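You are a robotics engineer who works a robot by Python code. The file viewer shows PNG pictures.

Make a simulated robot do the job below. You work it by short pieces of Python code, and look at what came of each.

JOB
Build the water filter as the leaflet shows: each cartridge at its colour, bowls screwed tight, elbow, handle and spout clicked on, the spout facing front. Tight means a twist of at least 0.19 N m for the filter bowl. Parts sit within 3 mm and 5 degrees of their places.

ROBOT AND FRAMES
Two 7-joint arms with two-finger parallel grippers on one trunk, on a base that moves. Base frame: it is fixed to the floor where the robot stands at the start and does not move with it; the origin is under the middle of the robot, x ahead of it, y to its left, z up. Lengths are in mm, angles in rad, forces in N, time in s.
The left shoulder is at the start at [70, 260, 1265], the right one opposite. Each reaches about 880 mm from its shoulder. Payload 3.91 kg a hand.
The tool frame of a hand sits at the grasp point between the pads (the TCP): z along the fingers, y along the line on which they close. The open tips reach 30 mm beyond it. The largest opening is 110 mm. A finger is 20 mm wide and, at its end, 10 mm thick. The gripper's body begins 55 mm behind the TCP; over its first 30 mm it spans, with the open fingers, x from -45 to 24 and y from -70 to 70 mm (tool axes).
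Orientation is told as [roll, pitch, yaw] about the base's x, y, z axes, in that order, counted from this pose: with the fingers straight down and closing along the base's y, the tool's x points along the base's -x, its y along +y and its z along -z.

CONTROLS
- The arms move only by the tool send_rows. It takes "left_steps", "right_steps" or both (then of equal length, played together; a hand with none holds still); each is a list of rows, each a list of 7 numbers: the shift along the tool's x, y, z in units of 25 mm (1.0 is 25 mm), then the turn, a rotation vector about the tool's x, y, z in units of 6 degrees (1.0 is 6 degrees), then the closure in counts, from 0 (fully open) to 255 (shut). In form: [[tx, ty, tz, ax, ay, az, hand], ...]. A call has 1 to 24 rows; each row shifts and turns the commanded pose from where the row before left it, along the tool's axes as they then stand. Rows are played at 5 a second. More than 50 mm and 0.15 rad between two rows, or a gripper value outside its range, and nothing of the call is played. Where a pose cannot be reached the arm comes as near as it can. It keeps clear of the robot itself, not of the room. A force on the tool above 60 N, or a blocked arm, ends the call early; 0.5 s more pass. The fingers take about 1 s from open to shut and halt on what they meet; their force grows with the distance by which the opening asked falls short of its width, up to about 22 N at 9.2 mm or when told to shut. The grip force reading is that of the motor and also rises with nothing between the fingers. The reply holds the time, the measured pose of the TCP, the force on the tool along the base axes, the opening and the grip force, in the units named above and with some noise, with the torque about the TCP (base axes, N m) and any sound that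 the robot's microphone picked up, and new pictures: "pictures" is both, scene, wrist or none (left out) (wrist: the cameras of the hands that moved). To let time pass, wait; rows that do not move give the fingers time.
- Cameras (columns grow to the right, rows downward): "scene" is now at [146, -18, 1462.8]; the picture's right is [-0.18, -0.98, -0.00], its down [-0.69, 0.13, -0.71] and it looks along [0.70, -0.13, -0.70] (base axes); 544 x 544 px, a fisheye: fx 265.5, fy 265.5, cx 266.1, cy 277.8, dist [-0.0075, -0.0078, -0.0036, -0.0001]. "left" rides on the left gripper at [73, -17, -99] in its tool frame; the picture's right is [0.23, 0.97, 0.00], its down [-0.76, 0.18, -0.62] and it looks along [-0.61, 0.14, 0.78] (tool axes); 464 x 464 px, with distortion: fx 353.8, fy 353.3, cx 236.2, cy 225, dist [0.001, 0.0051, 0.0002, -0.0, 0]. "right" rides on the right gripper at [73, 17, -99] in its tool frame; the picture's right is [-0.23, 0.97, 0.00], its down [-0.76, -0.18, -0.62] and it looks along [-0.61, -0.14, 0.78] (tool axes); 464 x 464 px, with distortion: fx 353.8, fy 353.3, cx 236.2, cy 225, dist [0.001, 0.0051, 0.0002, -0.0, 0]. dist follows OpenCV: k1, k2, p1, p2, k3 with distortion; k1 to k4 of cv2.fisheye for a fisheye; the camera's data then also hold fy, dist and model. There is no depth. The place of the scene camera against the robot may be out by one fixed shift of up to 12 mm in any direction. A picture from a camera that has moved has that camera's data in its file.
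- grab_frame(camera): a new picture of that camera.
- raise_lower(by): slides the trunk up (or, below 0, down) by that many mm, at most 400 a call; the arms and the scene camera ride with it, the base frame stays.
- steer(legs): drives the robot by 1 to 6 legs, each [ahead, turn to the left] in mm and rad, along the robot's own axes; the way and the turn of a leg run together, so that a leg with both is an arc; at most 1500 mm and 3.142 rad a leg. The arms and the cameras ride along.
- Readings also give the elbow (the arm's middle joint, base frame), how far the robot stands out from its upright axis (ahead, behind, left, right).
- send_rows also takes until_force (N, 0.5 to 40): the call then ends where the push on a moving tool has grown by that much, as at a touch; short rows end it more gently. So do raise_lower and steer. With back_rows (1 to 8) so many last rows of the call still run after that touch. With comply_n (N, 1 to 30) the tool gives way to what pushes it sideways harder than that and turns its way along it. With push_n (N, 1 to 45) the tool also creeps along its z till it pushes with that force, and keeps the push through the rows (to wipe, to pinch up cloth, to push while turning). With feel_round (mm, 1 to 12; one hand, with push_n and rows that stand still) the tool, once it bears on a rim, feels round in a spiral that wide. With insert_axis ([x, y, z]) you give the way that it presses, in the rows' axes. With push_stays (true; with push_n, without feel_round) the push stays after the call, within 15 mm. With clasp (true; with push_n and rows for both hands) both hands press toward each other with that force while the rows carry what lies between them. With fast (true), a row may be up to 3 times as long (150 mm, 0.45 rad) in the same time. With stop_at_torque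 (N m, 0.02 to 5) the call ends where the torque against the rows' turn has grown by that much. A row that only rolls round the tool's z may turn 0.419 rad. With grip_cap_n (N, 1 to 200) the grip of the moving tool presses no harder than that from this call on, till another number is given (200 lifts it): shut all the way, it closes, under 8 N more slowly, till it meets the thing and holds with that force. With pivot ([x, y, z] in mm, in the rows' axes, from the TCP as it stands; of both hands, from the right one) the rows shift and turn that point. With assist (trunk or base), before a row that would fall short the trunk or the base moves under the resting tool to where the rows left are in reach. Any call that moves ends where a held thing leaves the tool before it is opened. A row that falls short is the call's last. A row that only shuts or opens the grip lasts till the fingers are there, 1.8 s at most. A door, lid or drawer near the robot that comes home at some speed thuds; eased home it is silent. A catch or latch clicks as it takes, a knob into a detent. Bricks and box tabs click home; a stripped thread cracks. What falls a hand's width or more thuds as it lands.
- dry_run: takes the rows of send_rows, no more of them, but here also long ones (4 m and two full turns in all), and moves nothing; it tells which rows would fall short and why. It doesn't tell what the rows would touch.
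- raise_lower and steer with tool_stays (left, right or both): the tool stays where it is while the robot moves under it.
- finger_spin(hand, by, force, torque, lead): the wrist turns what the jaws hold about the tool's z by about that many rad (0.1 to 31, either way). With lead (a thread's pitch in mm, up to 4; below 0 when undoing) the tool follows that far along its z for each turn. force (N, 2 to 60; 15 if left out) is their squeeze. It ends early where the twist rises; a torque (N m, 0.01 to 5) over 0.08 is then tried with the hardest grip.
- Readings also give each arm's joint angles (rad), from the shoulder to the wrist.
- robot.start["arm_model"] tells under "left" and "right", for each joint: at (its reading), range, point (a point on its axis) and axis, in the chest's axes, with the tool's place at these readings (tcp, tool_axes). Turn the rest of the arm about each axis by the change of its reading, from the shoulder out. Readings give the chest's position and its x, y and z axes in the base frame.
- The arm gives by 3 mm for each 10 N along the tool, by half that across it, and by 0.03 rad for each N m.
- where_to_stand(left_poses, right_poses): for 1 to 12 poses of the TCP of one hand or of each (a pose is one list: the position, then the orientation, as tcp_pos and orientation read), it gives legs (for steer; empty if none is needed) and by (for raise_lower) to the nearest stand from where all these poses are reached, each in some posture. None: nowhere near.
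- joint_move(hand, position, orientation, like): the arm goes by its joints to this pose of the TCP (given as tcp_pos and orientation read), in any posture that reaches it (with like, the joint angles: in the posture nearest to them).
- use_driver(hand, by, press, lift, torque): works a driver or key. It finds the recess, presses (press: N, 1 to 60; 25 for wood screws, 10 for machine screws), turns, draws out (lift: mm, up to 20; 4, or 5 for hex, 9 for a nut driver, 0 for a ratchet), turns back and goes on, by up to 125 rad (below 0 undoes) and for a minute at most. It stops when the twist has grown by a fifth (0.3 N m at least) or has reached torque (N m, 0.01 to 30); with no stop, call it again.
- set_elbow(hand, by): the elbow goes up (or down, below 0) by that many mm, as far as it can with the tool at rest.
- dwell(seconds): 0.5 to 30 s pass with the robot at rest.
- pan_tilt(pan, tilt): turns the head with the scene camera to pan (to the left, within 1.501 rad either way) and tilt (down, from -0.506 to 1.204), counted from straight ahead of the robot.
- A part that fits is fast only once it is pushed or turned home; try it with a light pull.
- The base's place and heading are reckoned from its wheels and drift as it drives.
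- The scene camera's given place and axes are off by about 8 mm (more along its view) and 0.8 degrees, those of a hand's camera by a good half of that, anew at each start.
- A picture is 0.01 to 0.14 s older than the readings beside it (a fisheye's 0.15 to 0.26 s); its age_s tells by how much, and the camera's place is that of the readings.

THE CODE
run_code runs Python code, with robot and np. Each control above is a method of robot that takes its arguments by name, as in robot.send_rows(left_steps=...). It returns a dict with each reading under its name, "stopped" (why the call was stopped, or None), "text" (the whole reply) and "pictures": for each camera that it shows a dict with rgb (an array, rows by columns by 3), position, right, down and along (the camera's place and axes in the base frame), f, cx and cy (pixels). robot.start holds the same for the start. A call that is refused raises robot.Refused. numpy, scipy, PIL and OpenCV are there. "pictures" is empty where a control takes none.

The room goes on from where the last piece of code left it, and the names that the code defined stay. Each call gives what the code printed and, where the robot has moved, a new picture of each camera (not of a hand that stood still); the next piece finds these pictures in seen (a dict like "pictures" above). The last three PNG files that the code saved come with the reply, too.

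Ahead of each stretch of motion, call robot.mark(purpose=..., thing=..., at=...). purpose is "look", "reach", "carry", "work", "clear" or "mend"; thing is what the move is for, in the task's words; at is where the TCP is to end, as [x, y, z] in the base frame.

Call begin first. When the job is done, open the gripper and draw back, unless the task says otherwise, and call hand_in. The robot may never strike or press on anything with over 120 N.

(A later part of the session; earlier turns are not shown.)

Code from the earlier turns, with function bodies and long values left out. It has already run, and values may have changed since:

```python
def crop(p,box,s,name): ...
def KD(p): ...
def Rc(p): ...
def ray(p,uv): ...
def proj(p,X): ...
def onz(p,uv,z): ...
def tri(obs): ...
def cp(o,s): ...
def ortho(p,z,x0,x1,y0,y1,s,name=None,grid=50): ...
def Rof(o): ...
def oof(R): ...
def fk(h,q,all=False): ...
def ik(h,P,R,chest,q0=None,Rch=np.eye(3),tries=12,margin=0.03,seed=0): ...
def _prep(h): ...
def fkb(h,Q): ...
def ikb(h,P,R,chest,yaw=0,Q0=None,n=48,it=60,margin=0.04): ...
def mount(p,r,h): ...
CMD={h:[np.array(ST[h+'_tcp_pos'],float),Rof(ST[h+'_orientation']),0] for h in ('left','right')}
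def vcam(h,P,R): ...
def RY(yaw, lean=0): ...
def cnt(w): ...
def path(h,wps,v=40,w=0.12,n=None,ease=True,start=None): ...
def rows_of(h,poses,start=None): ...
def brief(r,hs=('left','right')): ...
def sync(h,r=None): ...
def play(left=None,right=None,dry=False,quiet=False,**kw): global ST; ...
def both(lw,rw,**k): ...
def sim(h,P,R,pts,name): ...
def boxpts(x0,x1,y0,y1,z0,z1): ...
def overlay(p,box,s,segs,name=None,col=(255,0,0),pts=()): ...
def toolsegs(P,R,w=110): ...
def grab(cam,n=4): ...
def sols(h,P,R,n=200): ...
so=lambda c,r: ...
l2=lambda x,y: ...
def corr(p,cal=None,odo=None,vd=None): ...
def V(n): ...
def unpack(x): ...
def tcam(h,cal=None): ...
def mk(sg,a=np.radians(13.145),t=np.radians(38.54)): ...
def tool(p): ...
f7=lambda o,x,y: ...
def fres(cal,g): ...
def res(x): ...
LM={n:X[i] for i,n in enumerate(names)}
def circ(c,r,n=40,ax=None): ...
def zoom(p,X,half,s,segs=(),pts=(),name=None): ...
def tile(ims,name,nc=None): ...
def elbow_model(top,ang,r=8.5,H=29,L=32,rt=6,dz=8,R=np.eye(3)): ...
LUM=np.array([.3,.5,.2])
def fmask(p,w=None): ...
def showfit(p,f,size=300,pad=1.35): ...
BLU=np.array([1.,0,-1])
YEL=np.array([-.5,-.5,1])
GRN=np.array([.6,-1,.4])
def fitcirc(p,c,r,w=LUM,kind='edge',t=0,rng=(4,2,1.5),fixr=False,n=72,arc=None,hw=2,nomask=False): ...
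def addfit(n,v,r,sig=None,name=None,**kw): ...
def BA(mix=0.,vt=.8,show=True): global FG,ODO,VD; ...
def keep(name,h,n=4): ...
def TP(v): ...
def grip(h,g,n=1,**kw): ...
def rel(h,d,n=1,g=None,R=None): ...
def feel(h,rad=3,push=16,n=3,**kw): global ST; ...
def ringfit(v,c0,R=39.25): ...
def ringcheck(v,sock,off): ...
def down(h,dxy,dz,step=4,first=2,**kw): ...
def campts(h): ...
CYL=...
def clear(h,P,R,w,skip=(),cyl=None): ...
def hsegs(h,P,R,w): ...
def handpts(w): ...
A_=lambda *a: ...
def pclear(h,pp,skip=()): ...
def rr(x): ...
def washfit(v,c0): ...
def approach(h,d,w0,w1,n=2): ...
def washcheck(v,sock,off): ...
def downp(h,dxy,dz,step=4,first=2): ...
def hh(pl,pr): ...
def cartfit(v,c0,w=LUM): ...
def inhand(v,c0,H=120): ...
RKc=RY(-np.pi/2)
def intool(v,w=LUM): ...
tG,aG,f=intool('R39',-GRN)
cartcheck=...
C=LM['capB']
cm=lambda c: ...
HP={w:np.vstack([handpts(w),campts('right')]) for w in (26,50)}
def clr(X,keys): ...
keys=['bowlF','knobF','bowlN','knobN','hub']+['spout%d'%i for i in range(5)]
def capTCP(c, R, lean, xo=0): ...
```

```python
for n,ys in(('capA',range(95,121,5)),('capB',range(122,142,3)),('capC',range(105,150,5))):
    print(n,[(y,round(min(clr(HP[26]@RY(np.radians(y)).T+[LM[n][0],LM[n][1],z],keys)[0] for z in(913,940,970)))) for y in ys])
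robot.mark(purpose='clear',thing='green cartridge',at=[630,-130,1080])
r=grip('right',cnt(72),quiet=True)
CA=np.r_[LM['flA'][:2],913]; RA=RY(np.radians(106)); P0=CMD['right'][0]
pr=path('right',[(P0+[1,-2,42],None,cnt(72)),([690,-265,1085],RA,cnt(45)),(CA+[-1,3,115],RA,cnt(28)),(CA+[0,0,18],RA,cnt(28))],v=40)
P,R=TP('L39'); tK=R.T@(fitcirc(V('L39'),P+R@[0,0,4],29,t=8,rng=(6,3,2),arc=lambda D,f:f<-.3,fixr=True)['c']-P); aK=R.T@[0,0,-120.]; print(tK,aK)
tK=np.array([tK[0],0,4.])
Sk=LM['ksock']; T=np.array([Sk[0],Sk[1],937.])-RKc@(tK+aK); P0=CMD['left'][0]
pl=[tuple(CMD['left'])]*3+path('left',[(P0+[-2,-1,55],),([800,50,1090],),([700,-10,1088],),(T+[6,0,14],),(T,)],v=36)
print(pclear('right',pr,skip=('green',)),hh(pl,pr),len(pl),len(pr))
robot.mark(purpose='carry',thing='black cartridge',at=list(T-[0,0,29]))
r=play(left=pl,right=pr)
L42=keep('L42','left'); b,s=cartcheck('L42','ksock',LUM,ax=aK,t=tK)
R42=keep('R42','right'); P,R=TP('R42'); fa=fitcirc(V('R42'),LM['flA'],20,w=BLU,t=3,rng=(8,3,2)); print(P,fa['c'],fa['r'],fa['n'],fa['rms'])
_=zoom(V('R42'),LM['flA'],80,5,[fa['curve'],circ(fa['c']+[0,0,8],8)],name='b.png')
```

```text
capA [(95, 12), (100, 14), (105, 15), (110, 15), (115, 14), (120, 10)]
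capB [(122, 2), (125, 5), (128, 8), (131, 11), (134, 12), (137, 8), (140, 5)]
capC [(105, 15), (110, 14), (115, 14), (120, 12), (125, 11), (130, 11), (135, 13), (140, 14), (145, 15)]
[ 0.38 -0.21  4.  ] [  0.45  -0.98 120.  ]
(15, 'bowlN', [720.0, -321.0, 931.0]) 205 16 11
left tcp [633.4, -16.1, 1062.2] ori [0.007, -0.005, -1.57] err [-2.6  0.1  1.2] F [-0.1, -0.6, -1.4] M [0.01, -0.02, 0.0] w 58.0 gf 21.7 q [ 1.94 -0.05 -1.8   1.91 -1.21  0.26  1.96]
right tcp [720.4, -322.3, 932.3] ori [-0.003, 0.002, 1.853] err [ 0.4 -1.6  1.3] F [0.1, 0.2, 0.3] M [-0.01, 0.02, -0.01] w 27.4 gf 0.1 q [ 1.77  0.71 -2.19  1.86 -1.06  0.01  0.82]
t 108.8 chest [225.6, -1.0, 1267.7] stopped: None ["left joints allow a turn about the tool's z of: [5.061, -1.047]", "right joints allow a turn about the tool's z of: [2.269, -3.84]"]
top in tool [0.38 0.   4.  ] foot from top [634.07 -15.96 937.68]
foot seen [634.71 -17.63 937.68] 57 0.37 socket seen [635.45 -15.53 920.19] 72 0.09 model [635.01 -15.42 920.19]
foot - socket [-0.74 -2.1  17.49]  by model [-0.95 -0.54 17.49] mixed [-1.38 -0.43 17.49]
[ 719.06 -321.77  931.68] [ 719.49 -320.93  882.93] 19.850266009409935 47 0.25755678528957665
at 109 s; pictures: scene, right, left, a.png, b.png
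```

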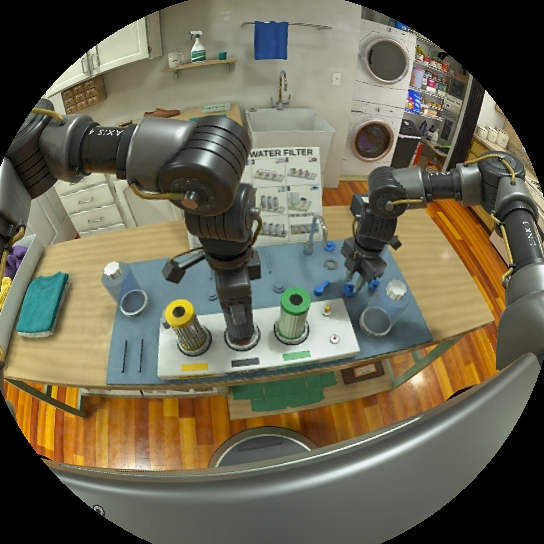

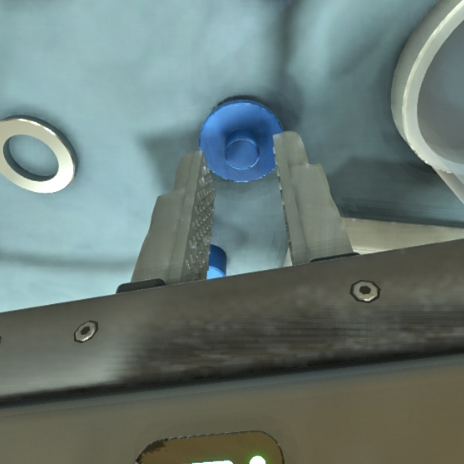

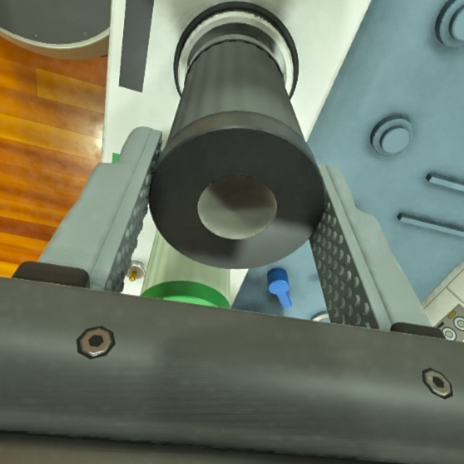

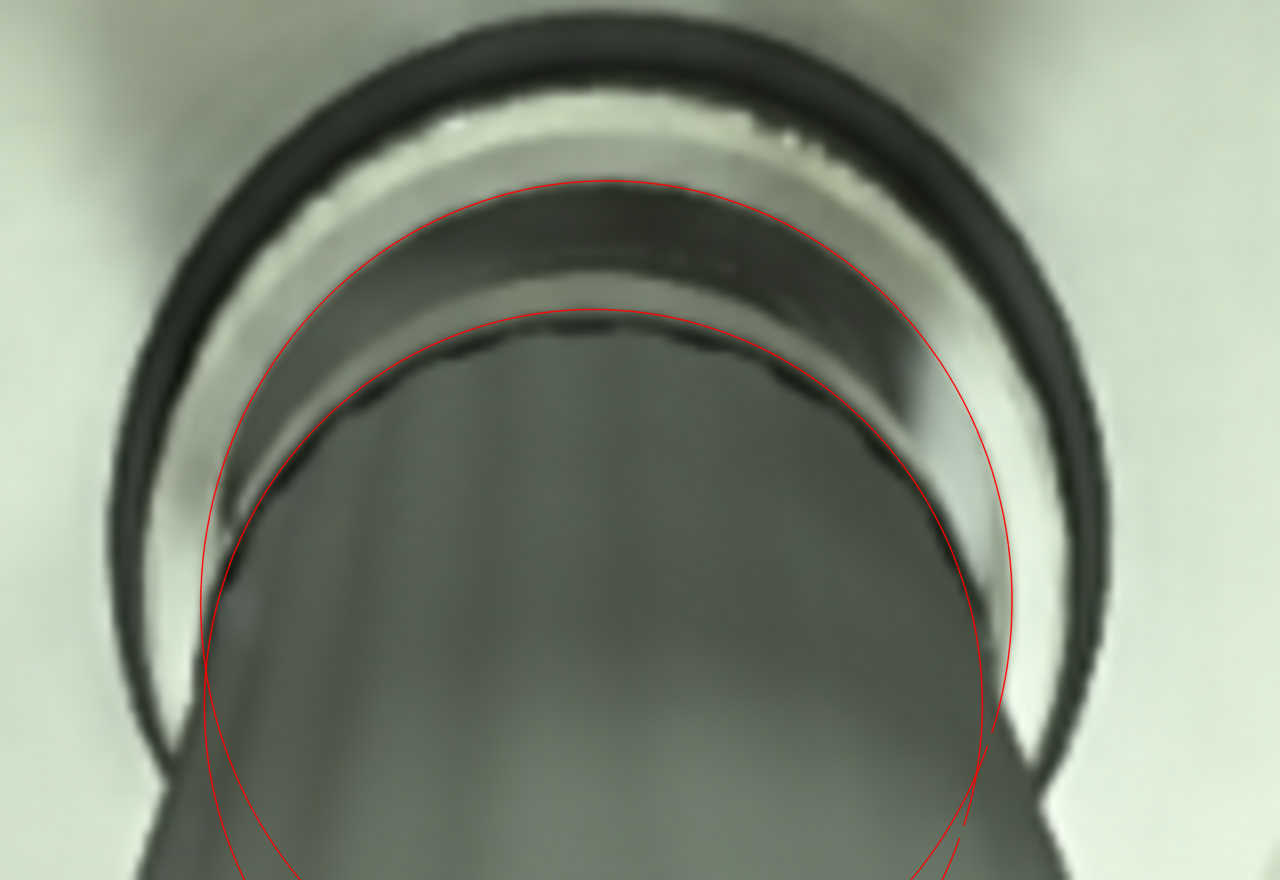

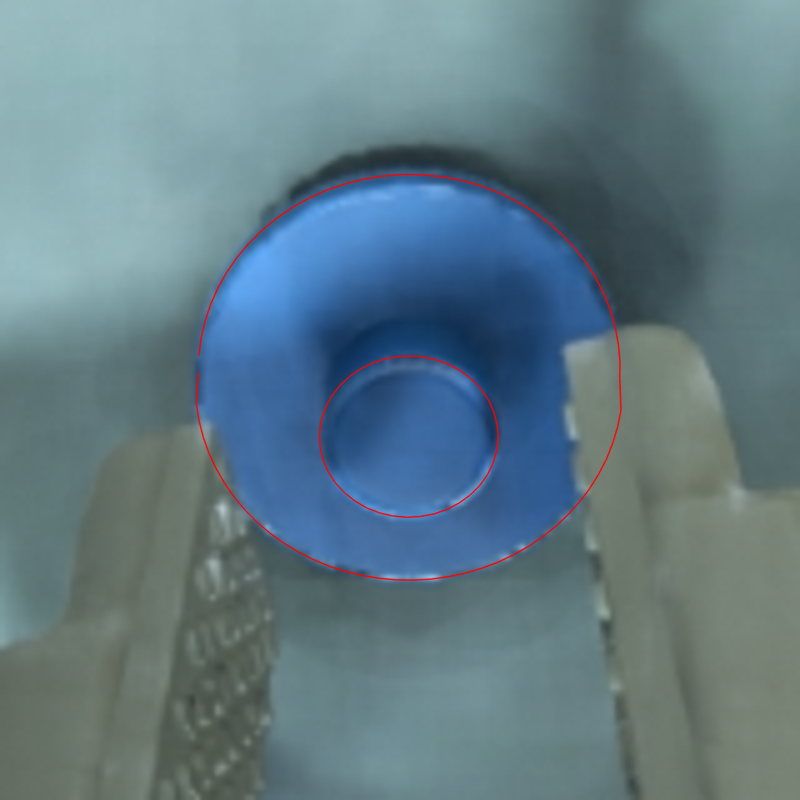

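```python
r=down('left',[.5,0],34,step=4,first=1,until_force=6)
L43=keep('L43','left'); P,R=TP('L43'); print('black foot',P+R@(tK+aK))
robot.mark(purpose='reach',thing='blue cap',at=list(CA))
r=down('right',[.2,.3],17.7,step=4,first=4,until_force=2.5)
R43=keep('R43','right'); P,R=TP('R43'); fa=fitcirc(V('R43'),LM['flA'],20,w=BLU,t=3,rng=(8,3,2),fixr=True); print(P,fa['c'],fa['r'],fa['n'],fa['rms'],R.T@(fa['c']-P))
_=zoom(V('R43'),LM['flA'],80,5,[fa['curve'],circ(fa['c']+[0,0,8],8)],name='b.png')
```

```text
left tcp [636.9, -17.1, 1033.6] ori [0.005, -0.006, -1.57] err [ 0.4 -0.9  6.6] F [0.4, -0.1, -1.5] M [-0.01, 0.01, -0.01] w 58.0 gf 22.1 q [ 1.89 -0.06 -1.86  1.9  -1.18  0.2   1.95]
t 111.5 chest [225.5, -1.0, 1267.2] stopped: stopped in row 10 (left hand): the force on the tool changed by as much as was asked; the commanded pose now lies on the row's line, as far along as the tool got ["left joints allow a turn about the tool's z of: [5.061, -1.047]", "stopped in row 10 (left hand): the force on the tool changed by as much as was asked; the commanded pose now lies on the row's line, as far along as the tool got"]
black foot [636.7  -16.22 909.67]
right tcp [720.3, -321.7, 912.1] ori [-0.003, 0.002, 1.853] err [ 0.1 -1.3 -1.2] F [0.3, 0.2, 0.3] M [0.01, 0.01, 0.02] w 27.4 gf 0.1 q [ 1.68  0.72 -2.12  1.82 -1.09 -0.04  0.78]
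t 112.9 chest [226.3, 0.7, 1274.1] stopped: None ["right joints allow a turn about the tool's z of: [2.269, -3.84]"]
[ 720.31 -321.56  912.39] [ 720.06 -322.02  882.93] 20.0 36 0.4316794636403606 [ 0.34  0.44 29.45]
at 113 s; pictures: scene, right, left, b.png
```

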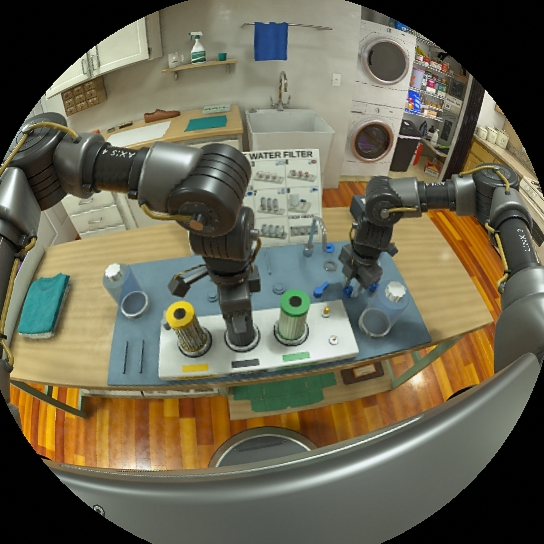

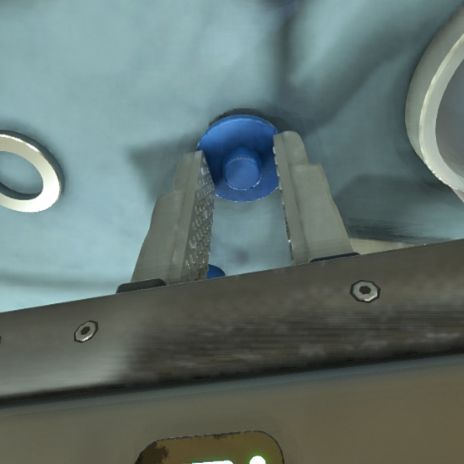

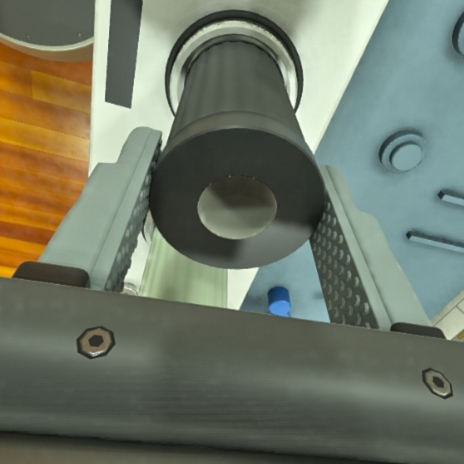

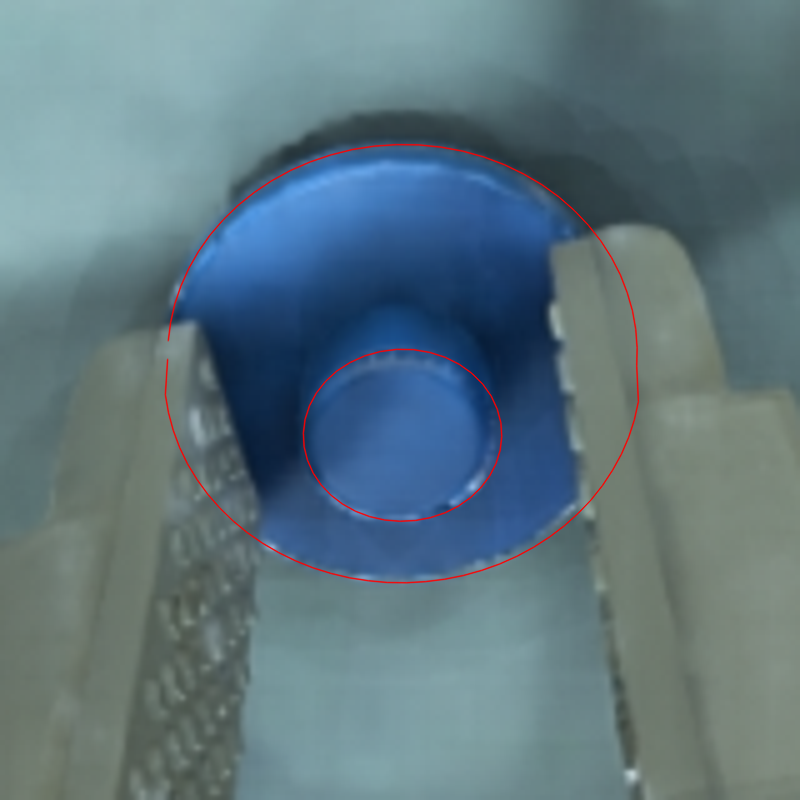

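```python
CYL['black']=(635,-15.4,29,1029)
r=play(left=rel('left',[0,0,0],1,g=cnt(72)),right=rel('right',[0,0,0],1,g=cnt(4)))
if 12<r['right_width']<18:
    R44=keep('R44','right'); P,R=TP('R44'); fa=fitcirc(V('R44'),LM['flA'],20,w=BLU,t=3,rng=(6,3,2),fixr=True); tC=R.T@(fa['c']-P); print(tC); tC=np.array([tC[0],0,30.])
    Y=LM['ysock']; RC=RY(np.pi/2); T=np.array([Y[0],Y[1],1028.5+13+8])-RC@tC-[1,1,0]; P0=CMD['right'][0]
    pr=[tuple(CMD['right'])]*2+path('right',[(P0+[0,0,110],),([705,-280,1095],RA),([660,-60,1110],RC),(T+[1,-6,10],),(T,)],v=42)
    KL=np.array([792.5,271.5,1027.]); RB=RY(-0.5); P0=CMD['left'][0]
    pl=path('left',[(P0+[1,1,45],),([720,140,1105],RY(-1.)),(KL+[-6,-8,62],RB),(KL+[0,0,46],RB)],v=44)
    print(pclear('right',pr),pclear('left',pl,skip=('black',)),hh(pl,pr))
    robot.mark(purpose='carry',thing='blue cap',at=list(T-[0,0,18]))
    r=play(left=pl,right=pr)
    def capcheck(v,c0,w,tC):
        p=V(v); P,R=TP(v); f=fitcirc(p,P+R@tC,20,w=BLU,t=3,rng=(6,3,2),fixr=True); s=fitcirc(p,c0,29,w=w,t=9,rng=(8,3,2),arc=lambda D,f_:abs(f_)>.3)
        print('TCP',P,'cap',f['c'],f['n'],round(f['rms'],2),'in tool',R.T@(f['c']-P),'| cartridge',s['c'],round(s['r'],2),s['n'],round(s['rms'],2)); print('cap - cartridge',f['c']-s['c'])
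        _=zoom(p,c0,100,4.5,[f['curve'],s['curve'],circ(s['c'],13)],name='a.png'); return f,s
    R45=keep('R45','right'); f,s=capcheck('R45',np.r_[Y[:2],1028.5],YEL,tC)
    L45=keep('L45','left'); _=zoom(V('L45'),KL,130,3.5,[circ(KL,26),circ(KL-[0,0,20],40.5),circ([793.5,271.7,885.6],37.3)],name='b.png')
```

```text
left tcp [635.7, -16.9, 1033.1] ori [0.007, -0.007, -1.57] err [-1.2  0.2 -0.5] F [-0.1, 0.2, -0.3] M [-0.02, 0.0, -0.01] w 72.0 gf 0.1 q [ 1.88 -0.06 -1.86  1.9  -1.18  0.18  1.95]
right tcp [720.9, -320.7, 913.3] ori [-0.003, 0.002, 1.853] err [ 0.7 -0.3  0. ] F [0.1, 0.5, 0.6] M [0.01, -0.02, 0.03] w 14.4 gf 21.9 q [ 1.68  0.72 -2.12  1.82 -1.09 -0.04  0.78]
t 113.5 chest [226.2, 1.0, 1274.1] stopped: None ["left joints allow a turn about the tool's z of: [5.061, -1.047]", "right joints allow a turn about the tool's z of: [2.269, -3.84]"]
[-0.    0.55 30.34]
(15, 'bowlN', [720.0, -320.0, 913.0]) (17, 'knobL', [792.0, 272.0, 1073.0]) 117
left tcp [790.4, 272.4, 1073.3] ori [-0.002, 0.001, -0.496] err [-2.1  0.9  0.3] F [0.0, -0.6, 0.1] M [0.01, 0.01, 0.01] w 72.0 gf 0.1 q [ 2.02  0.51 -2.14  1.63 -1.21  0.38  2.15]
right tcp [639.4, 92.4, 1081.2] ori [-0.003, 0.004, 1.576] err [-1.2 -2.8  1.7] F [-0.9, -0.4, 0.3] M [0.01, -0.01, -0.02] w 14.4 gf 21.8 q [ 2.02 -0.25 -1.84  1.66 -1.16  0.4   1.93]
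t 117.4 chest [225.5, -0.8, 1265.9] stopped: None ["left joints allow a turn about the tool's z of: [5.236, -0.873]", "right joints allow a turn about the tool's z of: [1.047, -2.269]"]
TCP [ 638.54   92.76 1080.55] cap [ 638.25   92.34 1050.55] 24 0.13 in tool [ 0.36  0.4  30.  ] | cartridge [ 642.51   94.41 1028.5 ] 28.41 27 0.13
cap - cartridge [-4.26 -2.07 22.05]
at 117 s; pictures: scene, right, left, a.png, b.png
```

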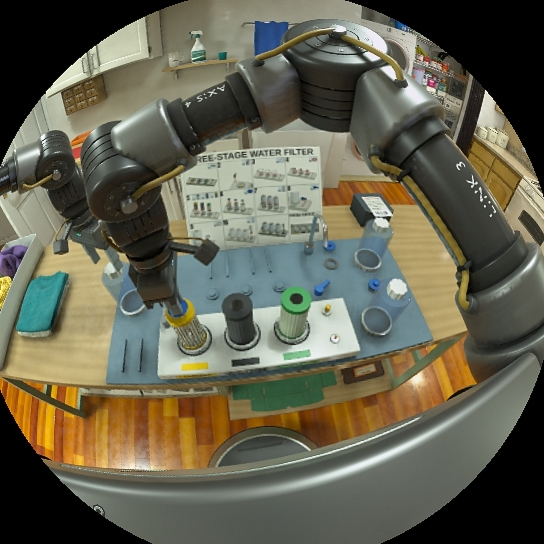

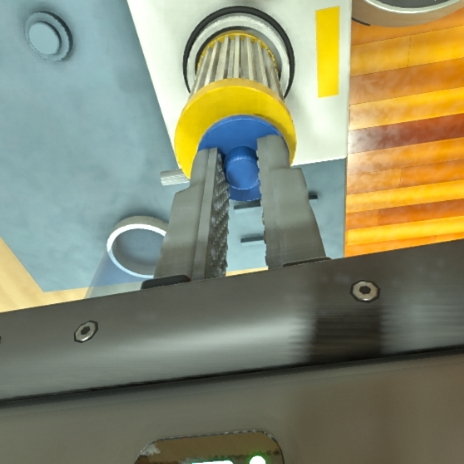

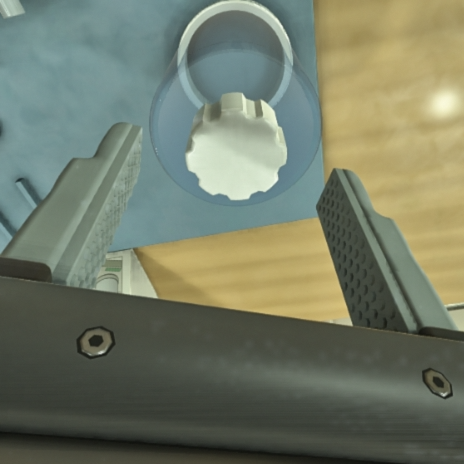

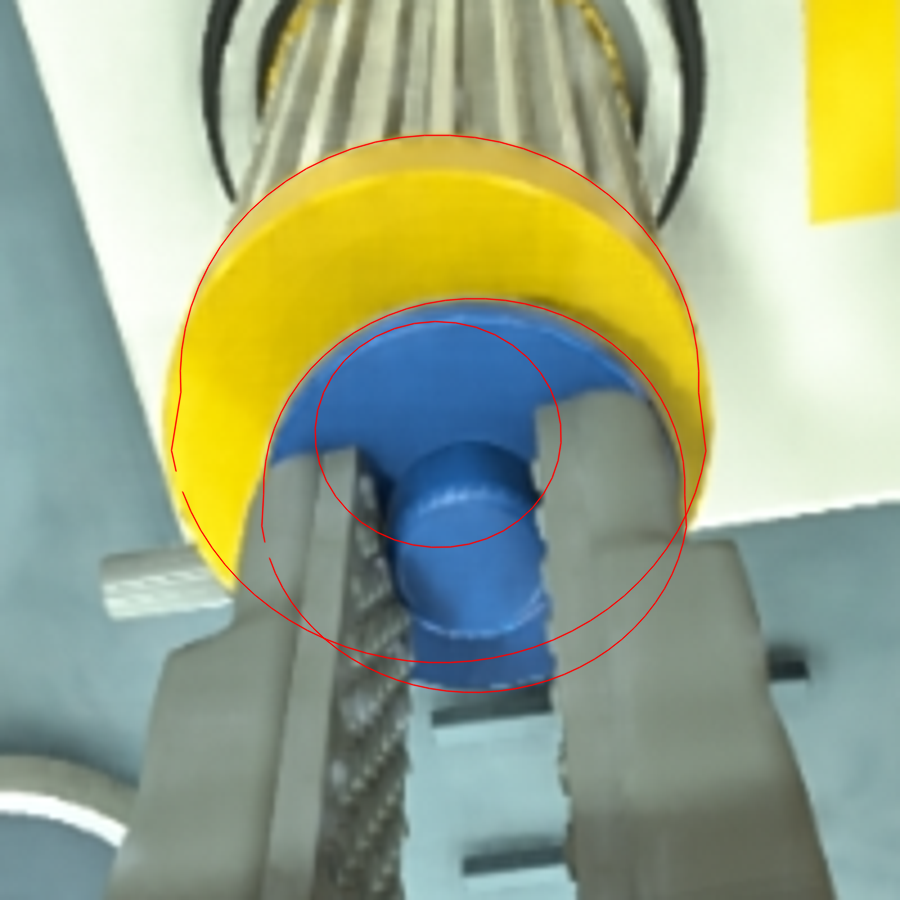

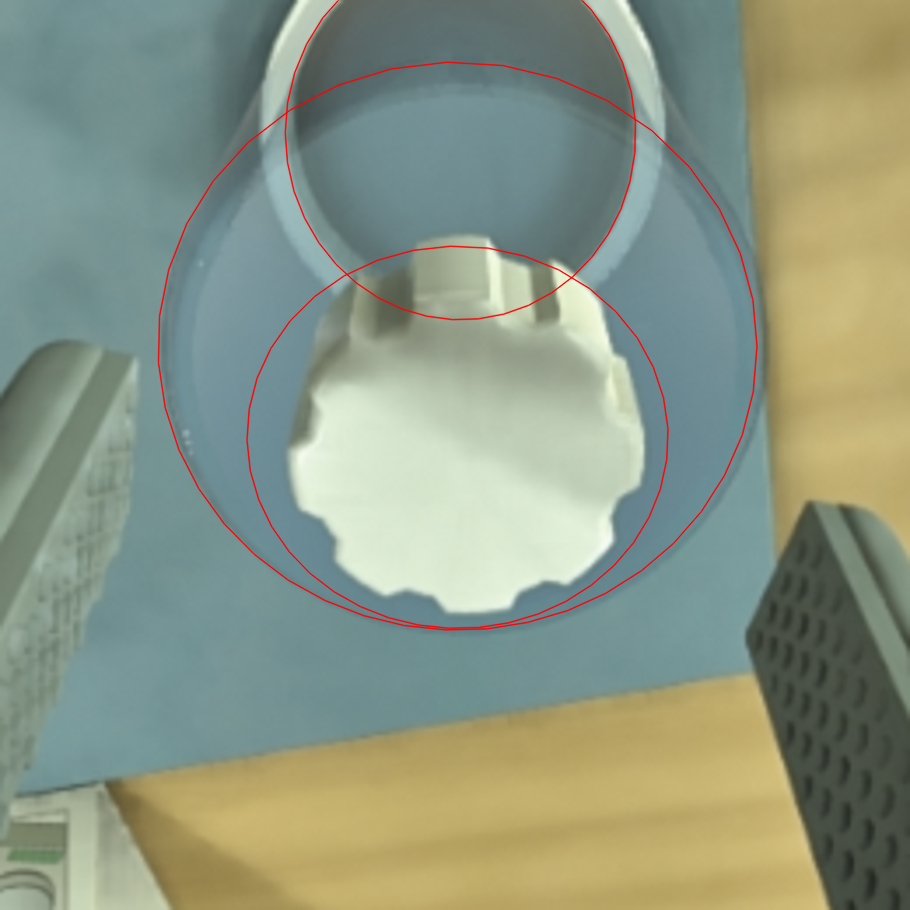

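```python
def down2(h,dxy,dz,step=3,hold=3,**kw):
    P0,RR,g=CMD[h]; zs=np.linspace(hold,dz,int(np.ceil((dz-hold)/step))+1)
    return play(**{h:[(P0+[dxy[0],dxy[1],-hold*.5],RR,g)]+[(P0+[dxy[0],dxy[1],-z],RR,g) for z in zs]},**kw)
r=down2('right',[3.2,3.0],23,until_force=5)
R46=keep('R46','right'); f,s=capcheck('R46',np.r_[Y[:2],1028.5],YEL,tC)
```

```text
right tcp [640.9, 98.1, 1075.0] ori [-0.002, 0.004, 1.577] err [-2.9 -0.1 18.5] F [-0.5, 1.1, 0.8] M [0.0, -0.03, 0.02] w 14.4 gf 21.9 q [ 2.01 -0.26 -1.85  1.63 -1.15  0.4   1.91]
t 118.8 chest [226.0, 0.2, 1265.8] stopped: stopped in row 5 (right hand): the force on the tool changed by as much as was asked; the commanded pose now lies on the row's line, as far along as the tool got ["right joints allow a turn about the tool's z of: [1.047, -2.269]", "stopped in row 5 (right hand): the force on the tool changed by as much as was asked; the commanded pose now lies on the row's line, as far along as the tool got"]
TCP [ 640.66   97.3  1074.69] cap [ 640.34   96.85 1044.69] 21 0.11 in tool [ 0.32  0.48 30.  ] | cartridge [ 641.34   94.75 1028.5 ] 28.25 27 0.18
cap - cartridge [-1.01  2.1  16.19]
at 119 s; pictures: scene, right, a.png
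```

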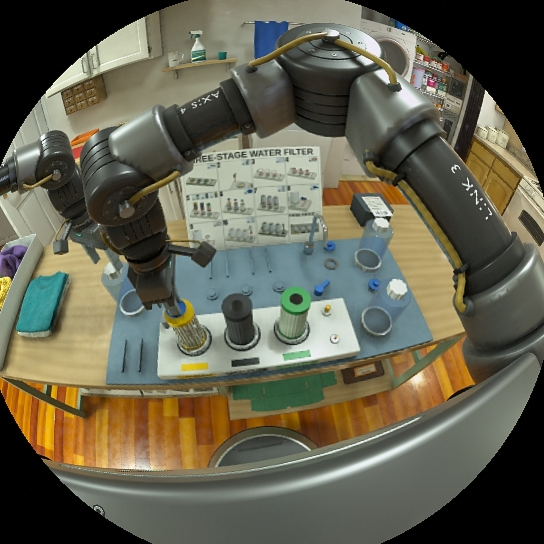

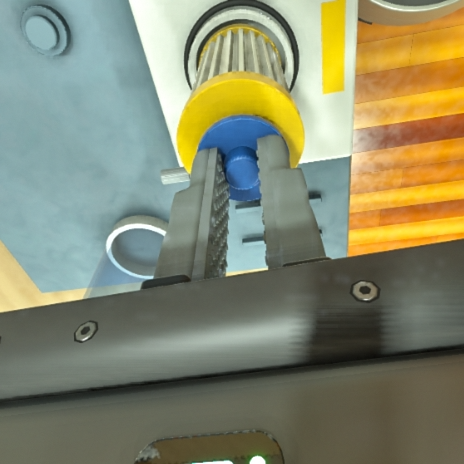

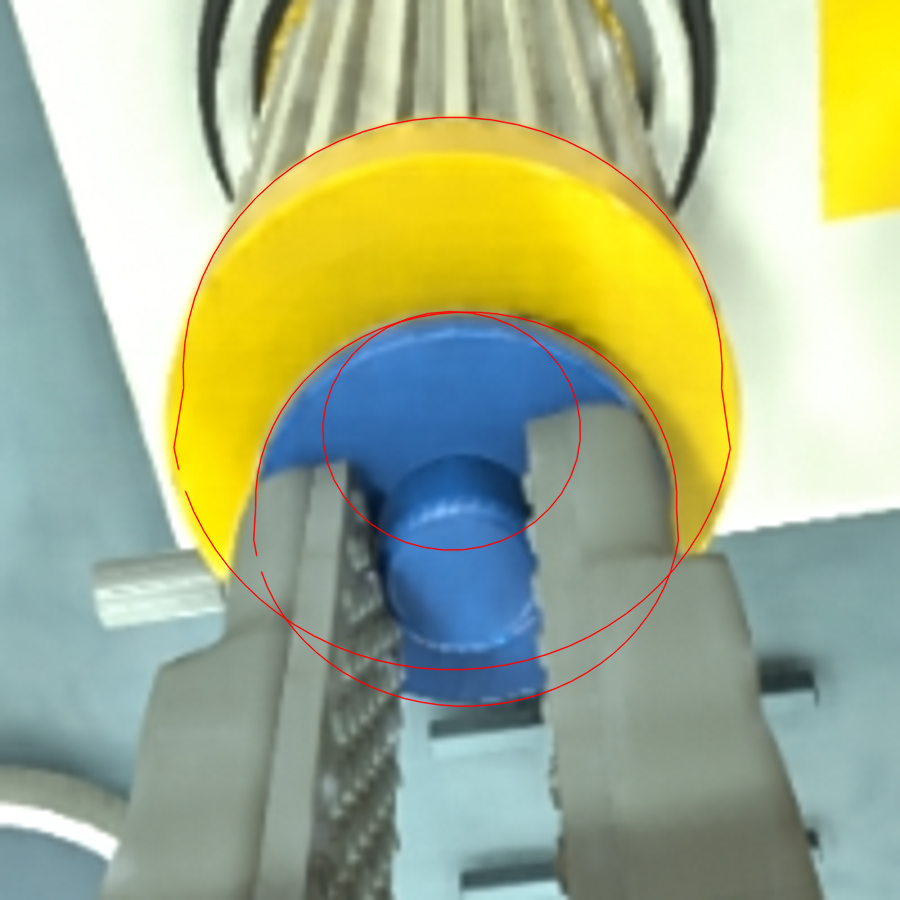

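```python
r=down2('right',[.7,-1.3],15,hold=.5,until_force=5)
R47=keep('R47','right'); f,s=capcheck('R47',np.r_[Y[:2],1030],YEL,tC)
```

```text
right tcp [642.9, 95.9, 1064.1] ori [-0.002, 0.004, 1.577] err [ 1.3 -0.9  4.1] F [0.3, -0.2, 0.0] M [0.03, -0.02, -0.03] w 14.4 gf 22.2 q [ 1.99 -0.26 -1.86  1.64 -1.15  0.38  1.91]
t 120.9 chest [226.2, 0.3, 1265.7] stopped: stopped in row 7 (right hand): the force on the tool changed by as much as was asked; the commanded pose now lies on the row's line, as far along as the tool got ["right joints allow a turn about the tool's z of: [1.047, -2.269]", "stopped in row 7 (right hand): the force on the tool changed by as much as was asked; the commanded pose now lies on the row's line, as far along as the tool got"]
TCP [ 642.18   95.63 1064.35] cap [ 641.9    95.29 1034.35] 27 0.17 in tool [ 0.24  0.42 30.  ] | cartridge [ 641.96   93.09 1030.  ] 27.9 28 0.11
cap - cartridge [-0.06  2.2   4.35]
at 121 s; pictures: scene, right, a.png
```

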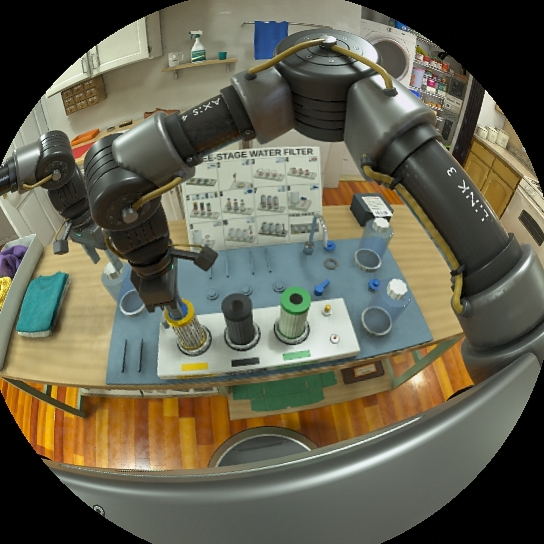

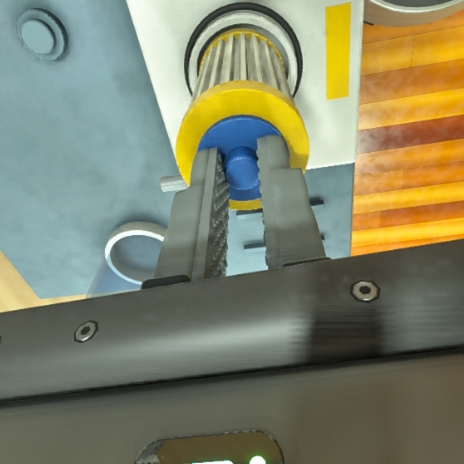

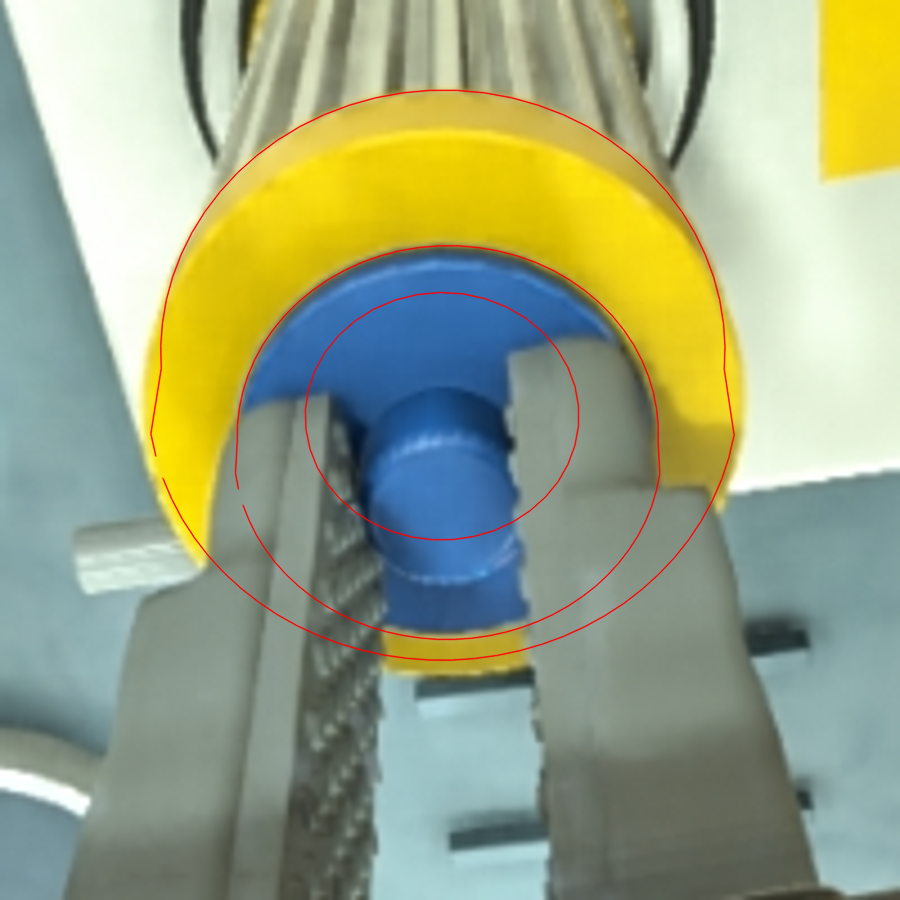

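```python
def capcheck(v,c0,w,tC):
    p=V(v); P,R=TP(v); f=fitcirc(p,P+R@tC,20,w=BLU,t=3,rng=(6,3,2),fixr=True); s=fitcirc(p,c0,29,w=w,t=11,rng=(10,4,2),arc=lambda D,f_:f_>.45,fixr=True,n=144)
    print('TCP',P,'cap',f['c'],f['n'],round(f['rms'],2),'in tool',R.T@(f['c']-P),'| cartridge',s['c'],round(s['r'],2),s['n'],round(s['rms'],2)); print('cap - cartridge',f['c']-s['c'])
    _=zoom(p,c0,100,4.5,[f['curve'],s['curve'],circ(s['c'],29)],name='a.png'); return f,s
for v in('R45','R46','R47'): capcheck(v,np.r_[Y[:2],1030],YEL,tC)
CYL['yellow']=(641.6,96.2,29,1042)
robot.mark(purpose='clear',thing='blue cap',at=[644,90,1095])
r=grip('right',cnt(28),quiet=True)
CB=np.r_[LM['flB'][:2],913]; RBc=RY(np.radians(133)); P0=CMD['right'][0]
pr=path('right',[(P0+[1,-3,28],),([690,-200,1115],RY(np.radians(112))),(CB+[-3,20,180],RBc),(CB+[0,0,140],RBc),(CB+[0,0,95],RBc)],v=44)
pr+=path('right',[(CB+[0,0,18],)],v=24,start=pr[-1],ease=False)
print(pclear('right',pr,skip=('yellow',)),len(pr))
robot.mark(purpose='reach',thing='blue cap',at=list(CB))
r=play(right=pr)
R48=keep('R48','right'); P,R=TP('R48'); fa=fitcirc(V('R48'),LM['flB'],20,w=BLU,t=3,rng=(8,3,2)); print(P,fa['c'],fa['r'],fa['n'],fa['rms'])
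S48=keep('S48','scene'); crop(S48,(290,190,450,350),6,'b.png')
```

```text
TCP [ 638.54   92.76 1080.55] cap [ 638.25   92.34 1050.55] 24 0.13 in tool [ 0.36  0.4  30.  ] | cartridge [ 642.71   95.18 1030.  ] 29.0 47 0.07
cap - cartridge [-4.46 -2.84 20.55]
TCP [ 640.66   97.3  1074.69] cap [ 640.34   96.85 1044.69] 21 0.11 in tool [ 0.32  0.48 30.  ] | cartridge [ 641.52   95.69 1030.  ] 29.0 51 0.08
cap - cartridge [-1.19  1.16 14.69]
TCP [ 642.18   95.63 1064.35] cap [ 641.9    95.29 1034.35] 27 0.17 in tool [ 0.24  0.42 30.  ] | cartridge [ 642.27   94.83 1030.  ] 29.0 46 0.1
cap - cartridge [-0.37  0.46  4.35]
(12, 'bowlF', [720.0, -402.0, 931.0]) 21
right tcp [719.8, -401.3, 929.7] ori [-0.004, 0.0, 2.32] err [-0.5  0.7 -1.3] F [0.3, 0.2, 0.5] M [0.02, 0.05, 0.0] w 27.7 gf 0.0 q [ 1.78  0.88 -2.18  1.78 -1.1   0.04  0.12]
t 126.1 chest [226.8, -1.3, 1264.8] stopped: None ["right joints allow a turn about the tool's z of: [2.967, -3.142]"]
[ 719.45 -400.85  930.07] [ 720.15 -402.4   882.84] 19.79533731205134 50 0.3232817096067057
at 126 s; pictures: scene, right, a.png, b.png
```

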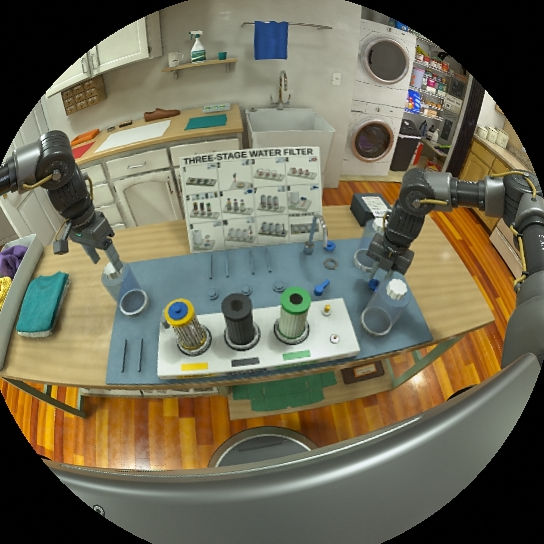

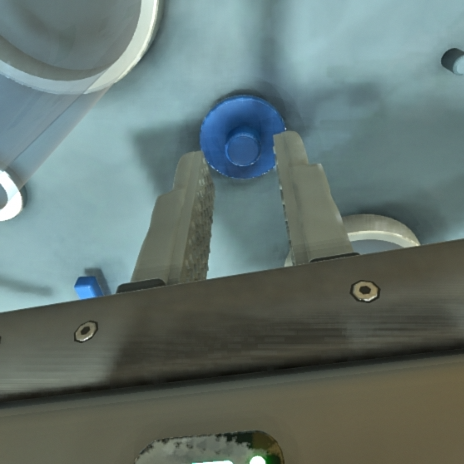

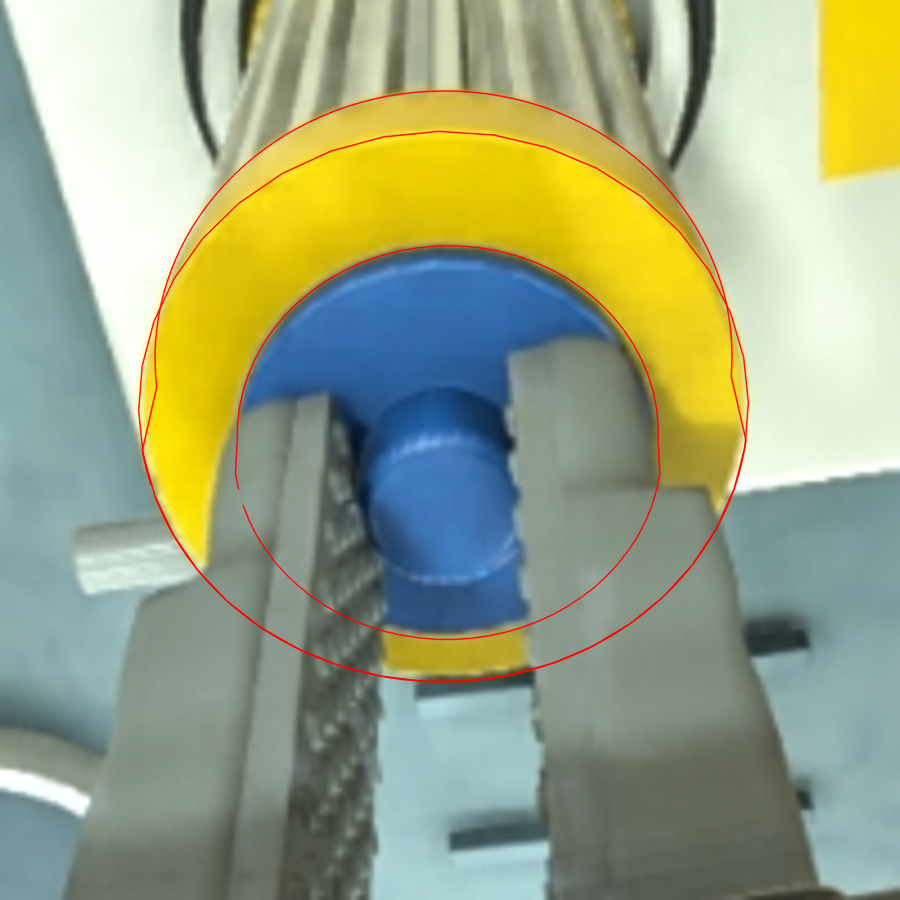

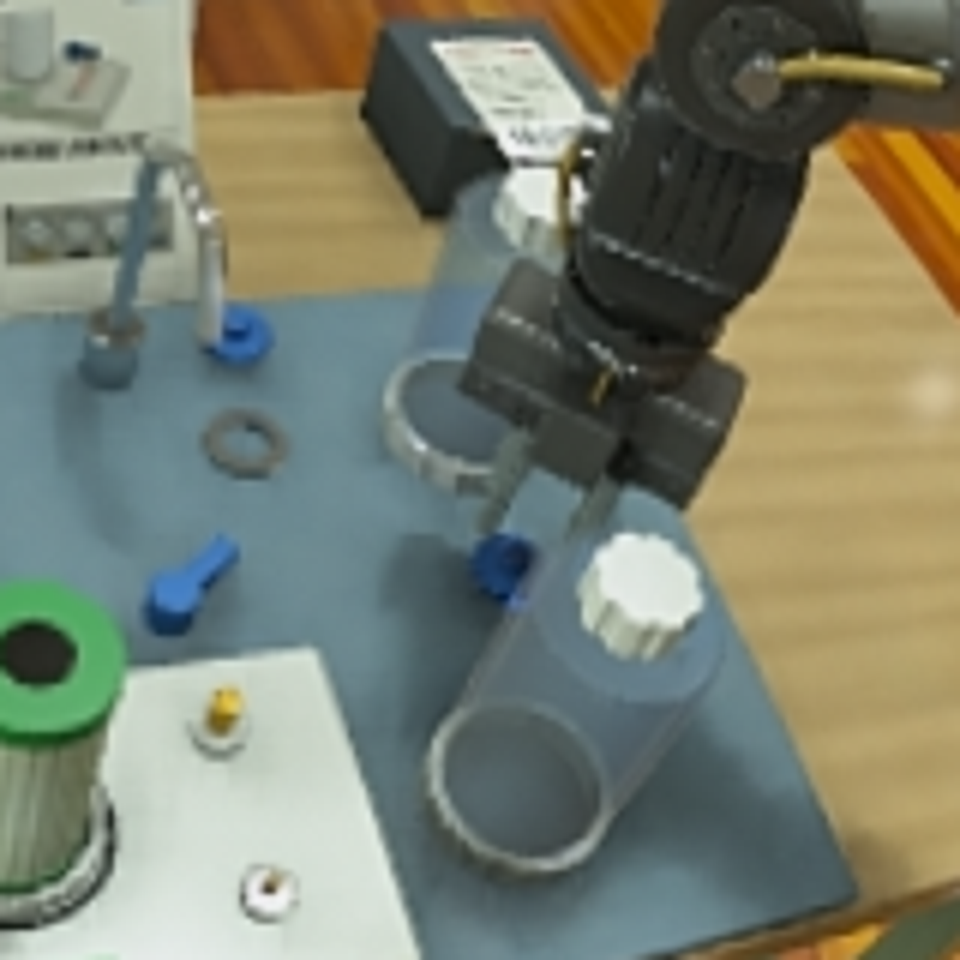

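```python
r=down('right',[.4,-1.0],16.8,step=4,first=4,until_force=2.5)
r=grip('right',cnt(4))
if 12<r['right_width']<18:
    R49=keep('R49','right'); P,R=TP('R49'); fa=fitcirc(V('R49'),LM['flB'],20,w=BLU,t=3,rng=(6,3,2),fixr=True); tC=R.T@(fa['c']-P); print(tC); tC=np.array([tC[0],0,np.clip(tC[2],30,33)])
    Y=LM['ksock']; T=np.array([Y[0],Y[1],1030+13+7])-RC@tC; P0=CMD['right'][0]
    pr=path('right',[(P0+[0,0,95],),(P0+[0,0,140],),(P0+[-4,22,185],RBc),([670,-160,1115],RY(np.radians(100))),(T+[1,-6,12],RC),(T,)],v=40)
    print(pclear('right',pr))
    robot.mark(purpose='carry',thing='blue cap',at=list(T-[0,0,17]))
    r=play(right=pr)
    R50=keep('R50','right'); f,s=capcheck('R50',np.r_[Y[:2],1030],LUM,tC)
```

```text
right tcp [719.3, -402.8, 913.5] ori [-0.004, 0.001, 2.318] err [-1.4  0.2 -0.7] F [0.8, 0.2, -0.3] M [0.01, -0.02, 0.02] w 27.7 gf 0.1 q [ 1.74  0.88 -2.18  1.76 -1.07  0.02  0.1 ]
t 127.6 chest [226.4, -0.9, 1264.9] stopped: None ["right joints allow a turn about the tool's z of: [2.967, -3.142]"]
right tcp [719.5, -402.9, 913.2] ori [-0.004, 0.001, 2.318] err [-1.2  0.1 -1. ] F [-0.2, 0.5, 0.2] M [0.0, 0.01, 0.02] w 14.7 gf 22.5 q [ 1.74  0.88 -2.18  1.75 -1.07  0.02  0.1 ]
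t 128.4 chest [226.3, -1.0, 1264.9] stopped: None ["right joints allow a turn about the tool's z of: [2.967, -3.142]"]
[ 0.21  0.6  29.9 ]
(11, 'bowlF', [721.0, -403.0, 926.0])
right tcp [634.8, -16.8, 1082.1] ori [0.001, -0.006, 1.574] err [-0.2 -1.6  2.1] F [-0.4, -0.5, 0.2] M [0.01, 0.01, 0.02] w 14.8 gf 21.9 q [ 2.02  0.04 -1.83  2.   -1.16  0.3   1.96]
t 132.7 chest [226.1, 0.1, 1266.0] stopped: None ["right joints allow a turn about the tool's z of: [1.047, -5.061]"]
TCP [ 633.78  -17.16 1081.4 ] cap [ 633.83  -17.31 1051.4 ] 27 0.26 in tool [ 0.3  0.  30. ] | cartridge [ 636.02  -12.34 1030.  ] 29.0 42 0.37
cap - cartridge [-2.2  -4.97 21.4 ]
at 133 s; pictures: scene, right, a.png
```

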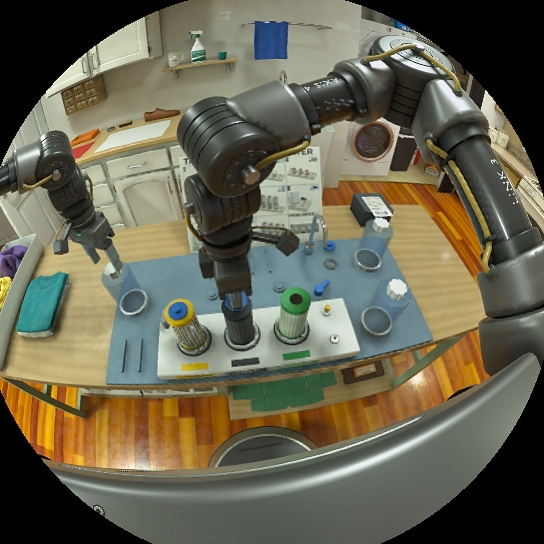

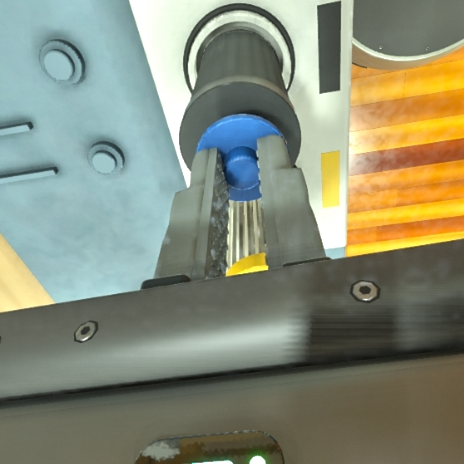

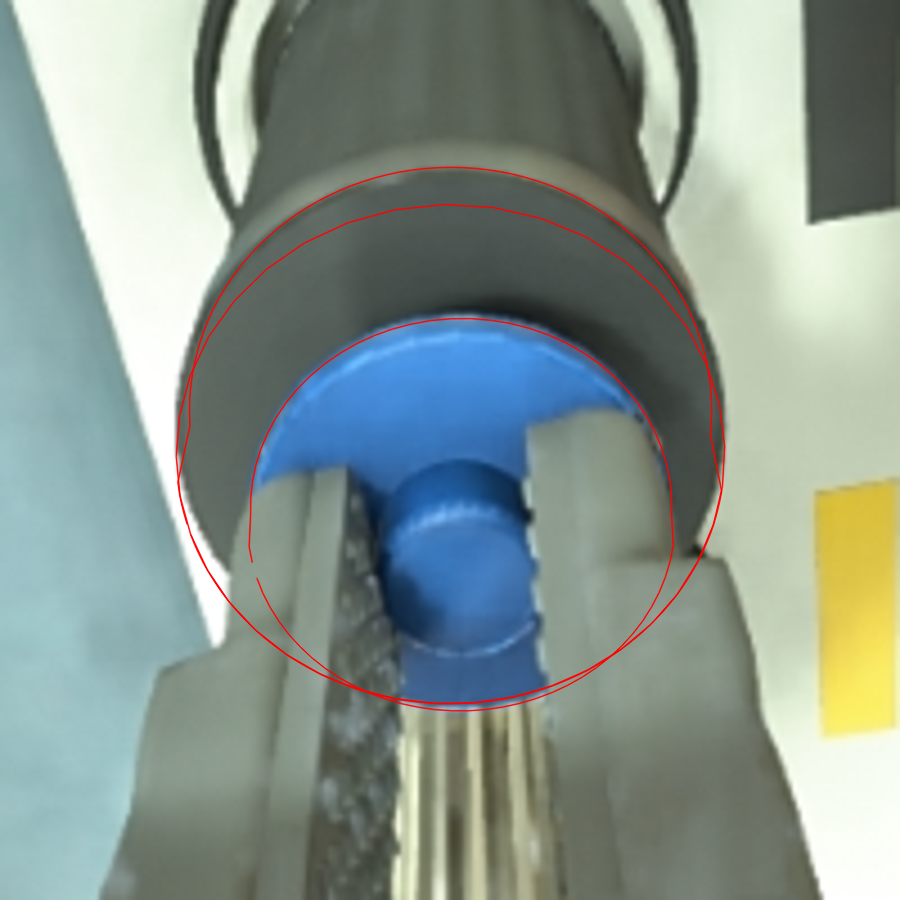

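```python
r=down2('right',[1.3,1.4],22,until_force=5)
R51=keep('R51','right'); print(TP('R51')[0]); _=zoom(V('R51'),np.r_[Y[:2],1030],100,4.5,[circ(np.r_[Y[:2],1030],29)],name='a.png')
```

```text
right tcp [636.2, -15.2, 1064.6] ori [-0.001, -0.007, 1.563] err [-0.1 -1.4  6.6] F [0.1, -0.6, 0.6] M [-0.02, 0.01, -0.01] w 14.8 gf 21.6 q [ 1.98  0.03 -1.85  1.99 -1.16  0.26  1.97]
t 135.1 chest [226.0, -0.1, 1265.9] stopped: stopped in row 9 (right hand): the force on the tool changed by as much as was asked; the commanded pose now lies on the row's line, as far along as the tool got ["right joints allow a turn about the tool's z of: [1.047, -5.061]", "stopped in row 9 (right hand): the force on the tool changed by as much as was asked; the commanded pose now lies on the row's line, as far along as the tool got"]
[ 635.86  -14.96 1064.48]
at 135 s; pictures: scene, right, a.png
```

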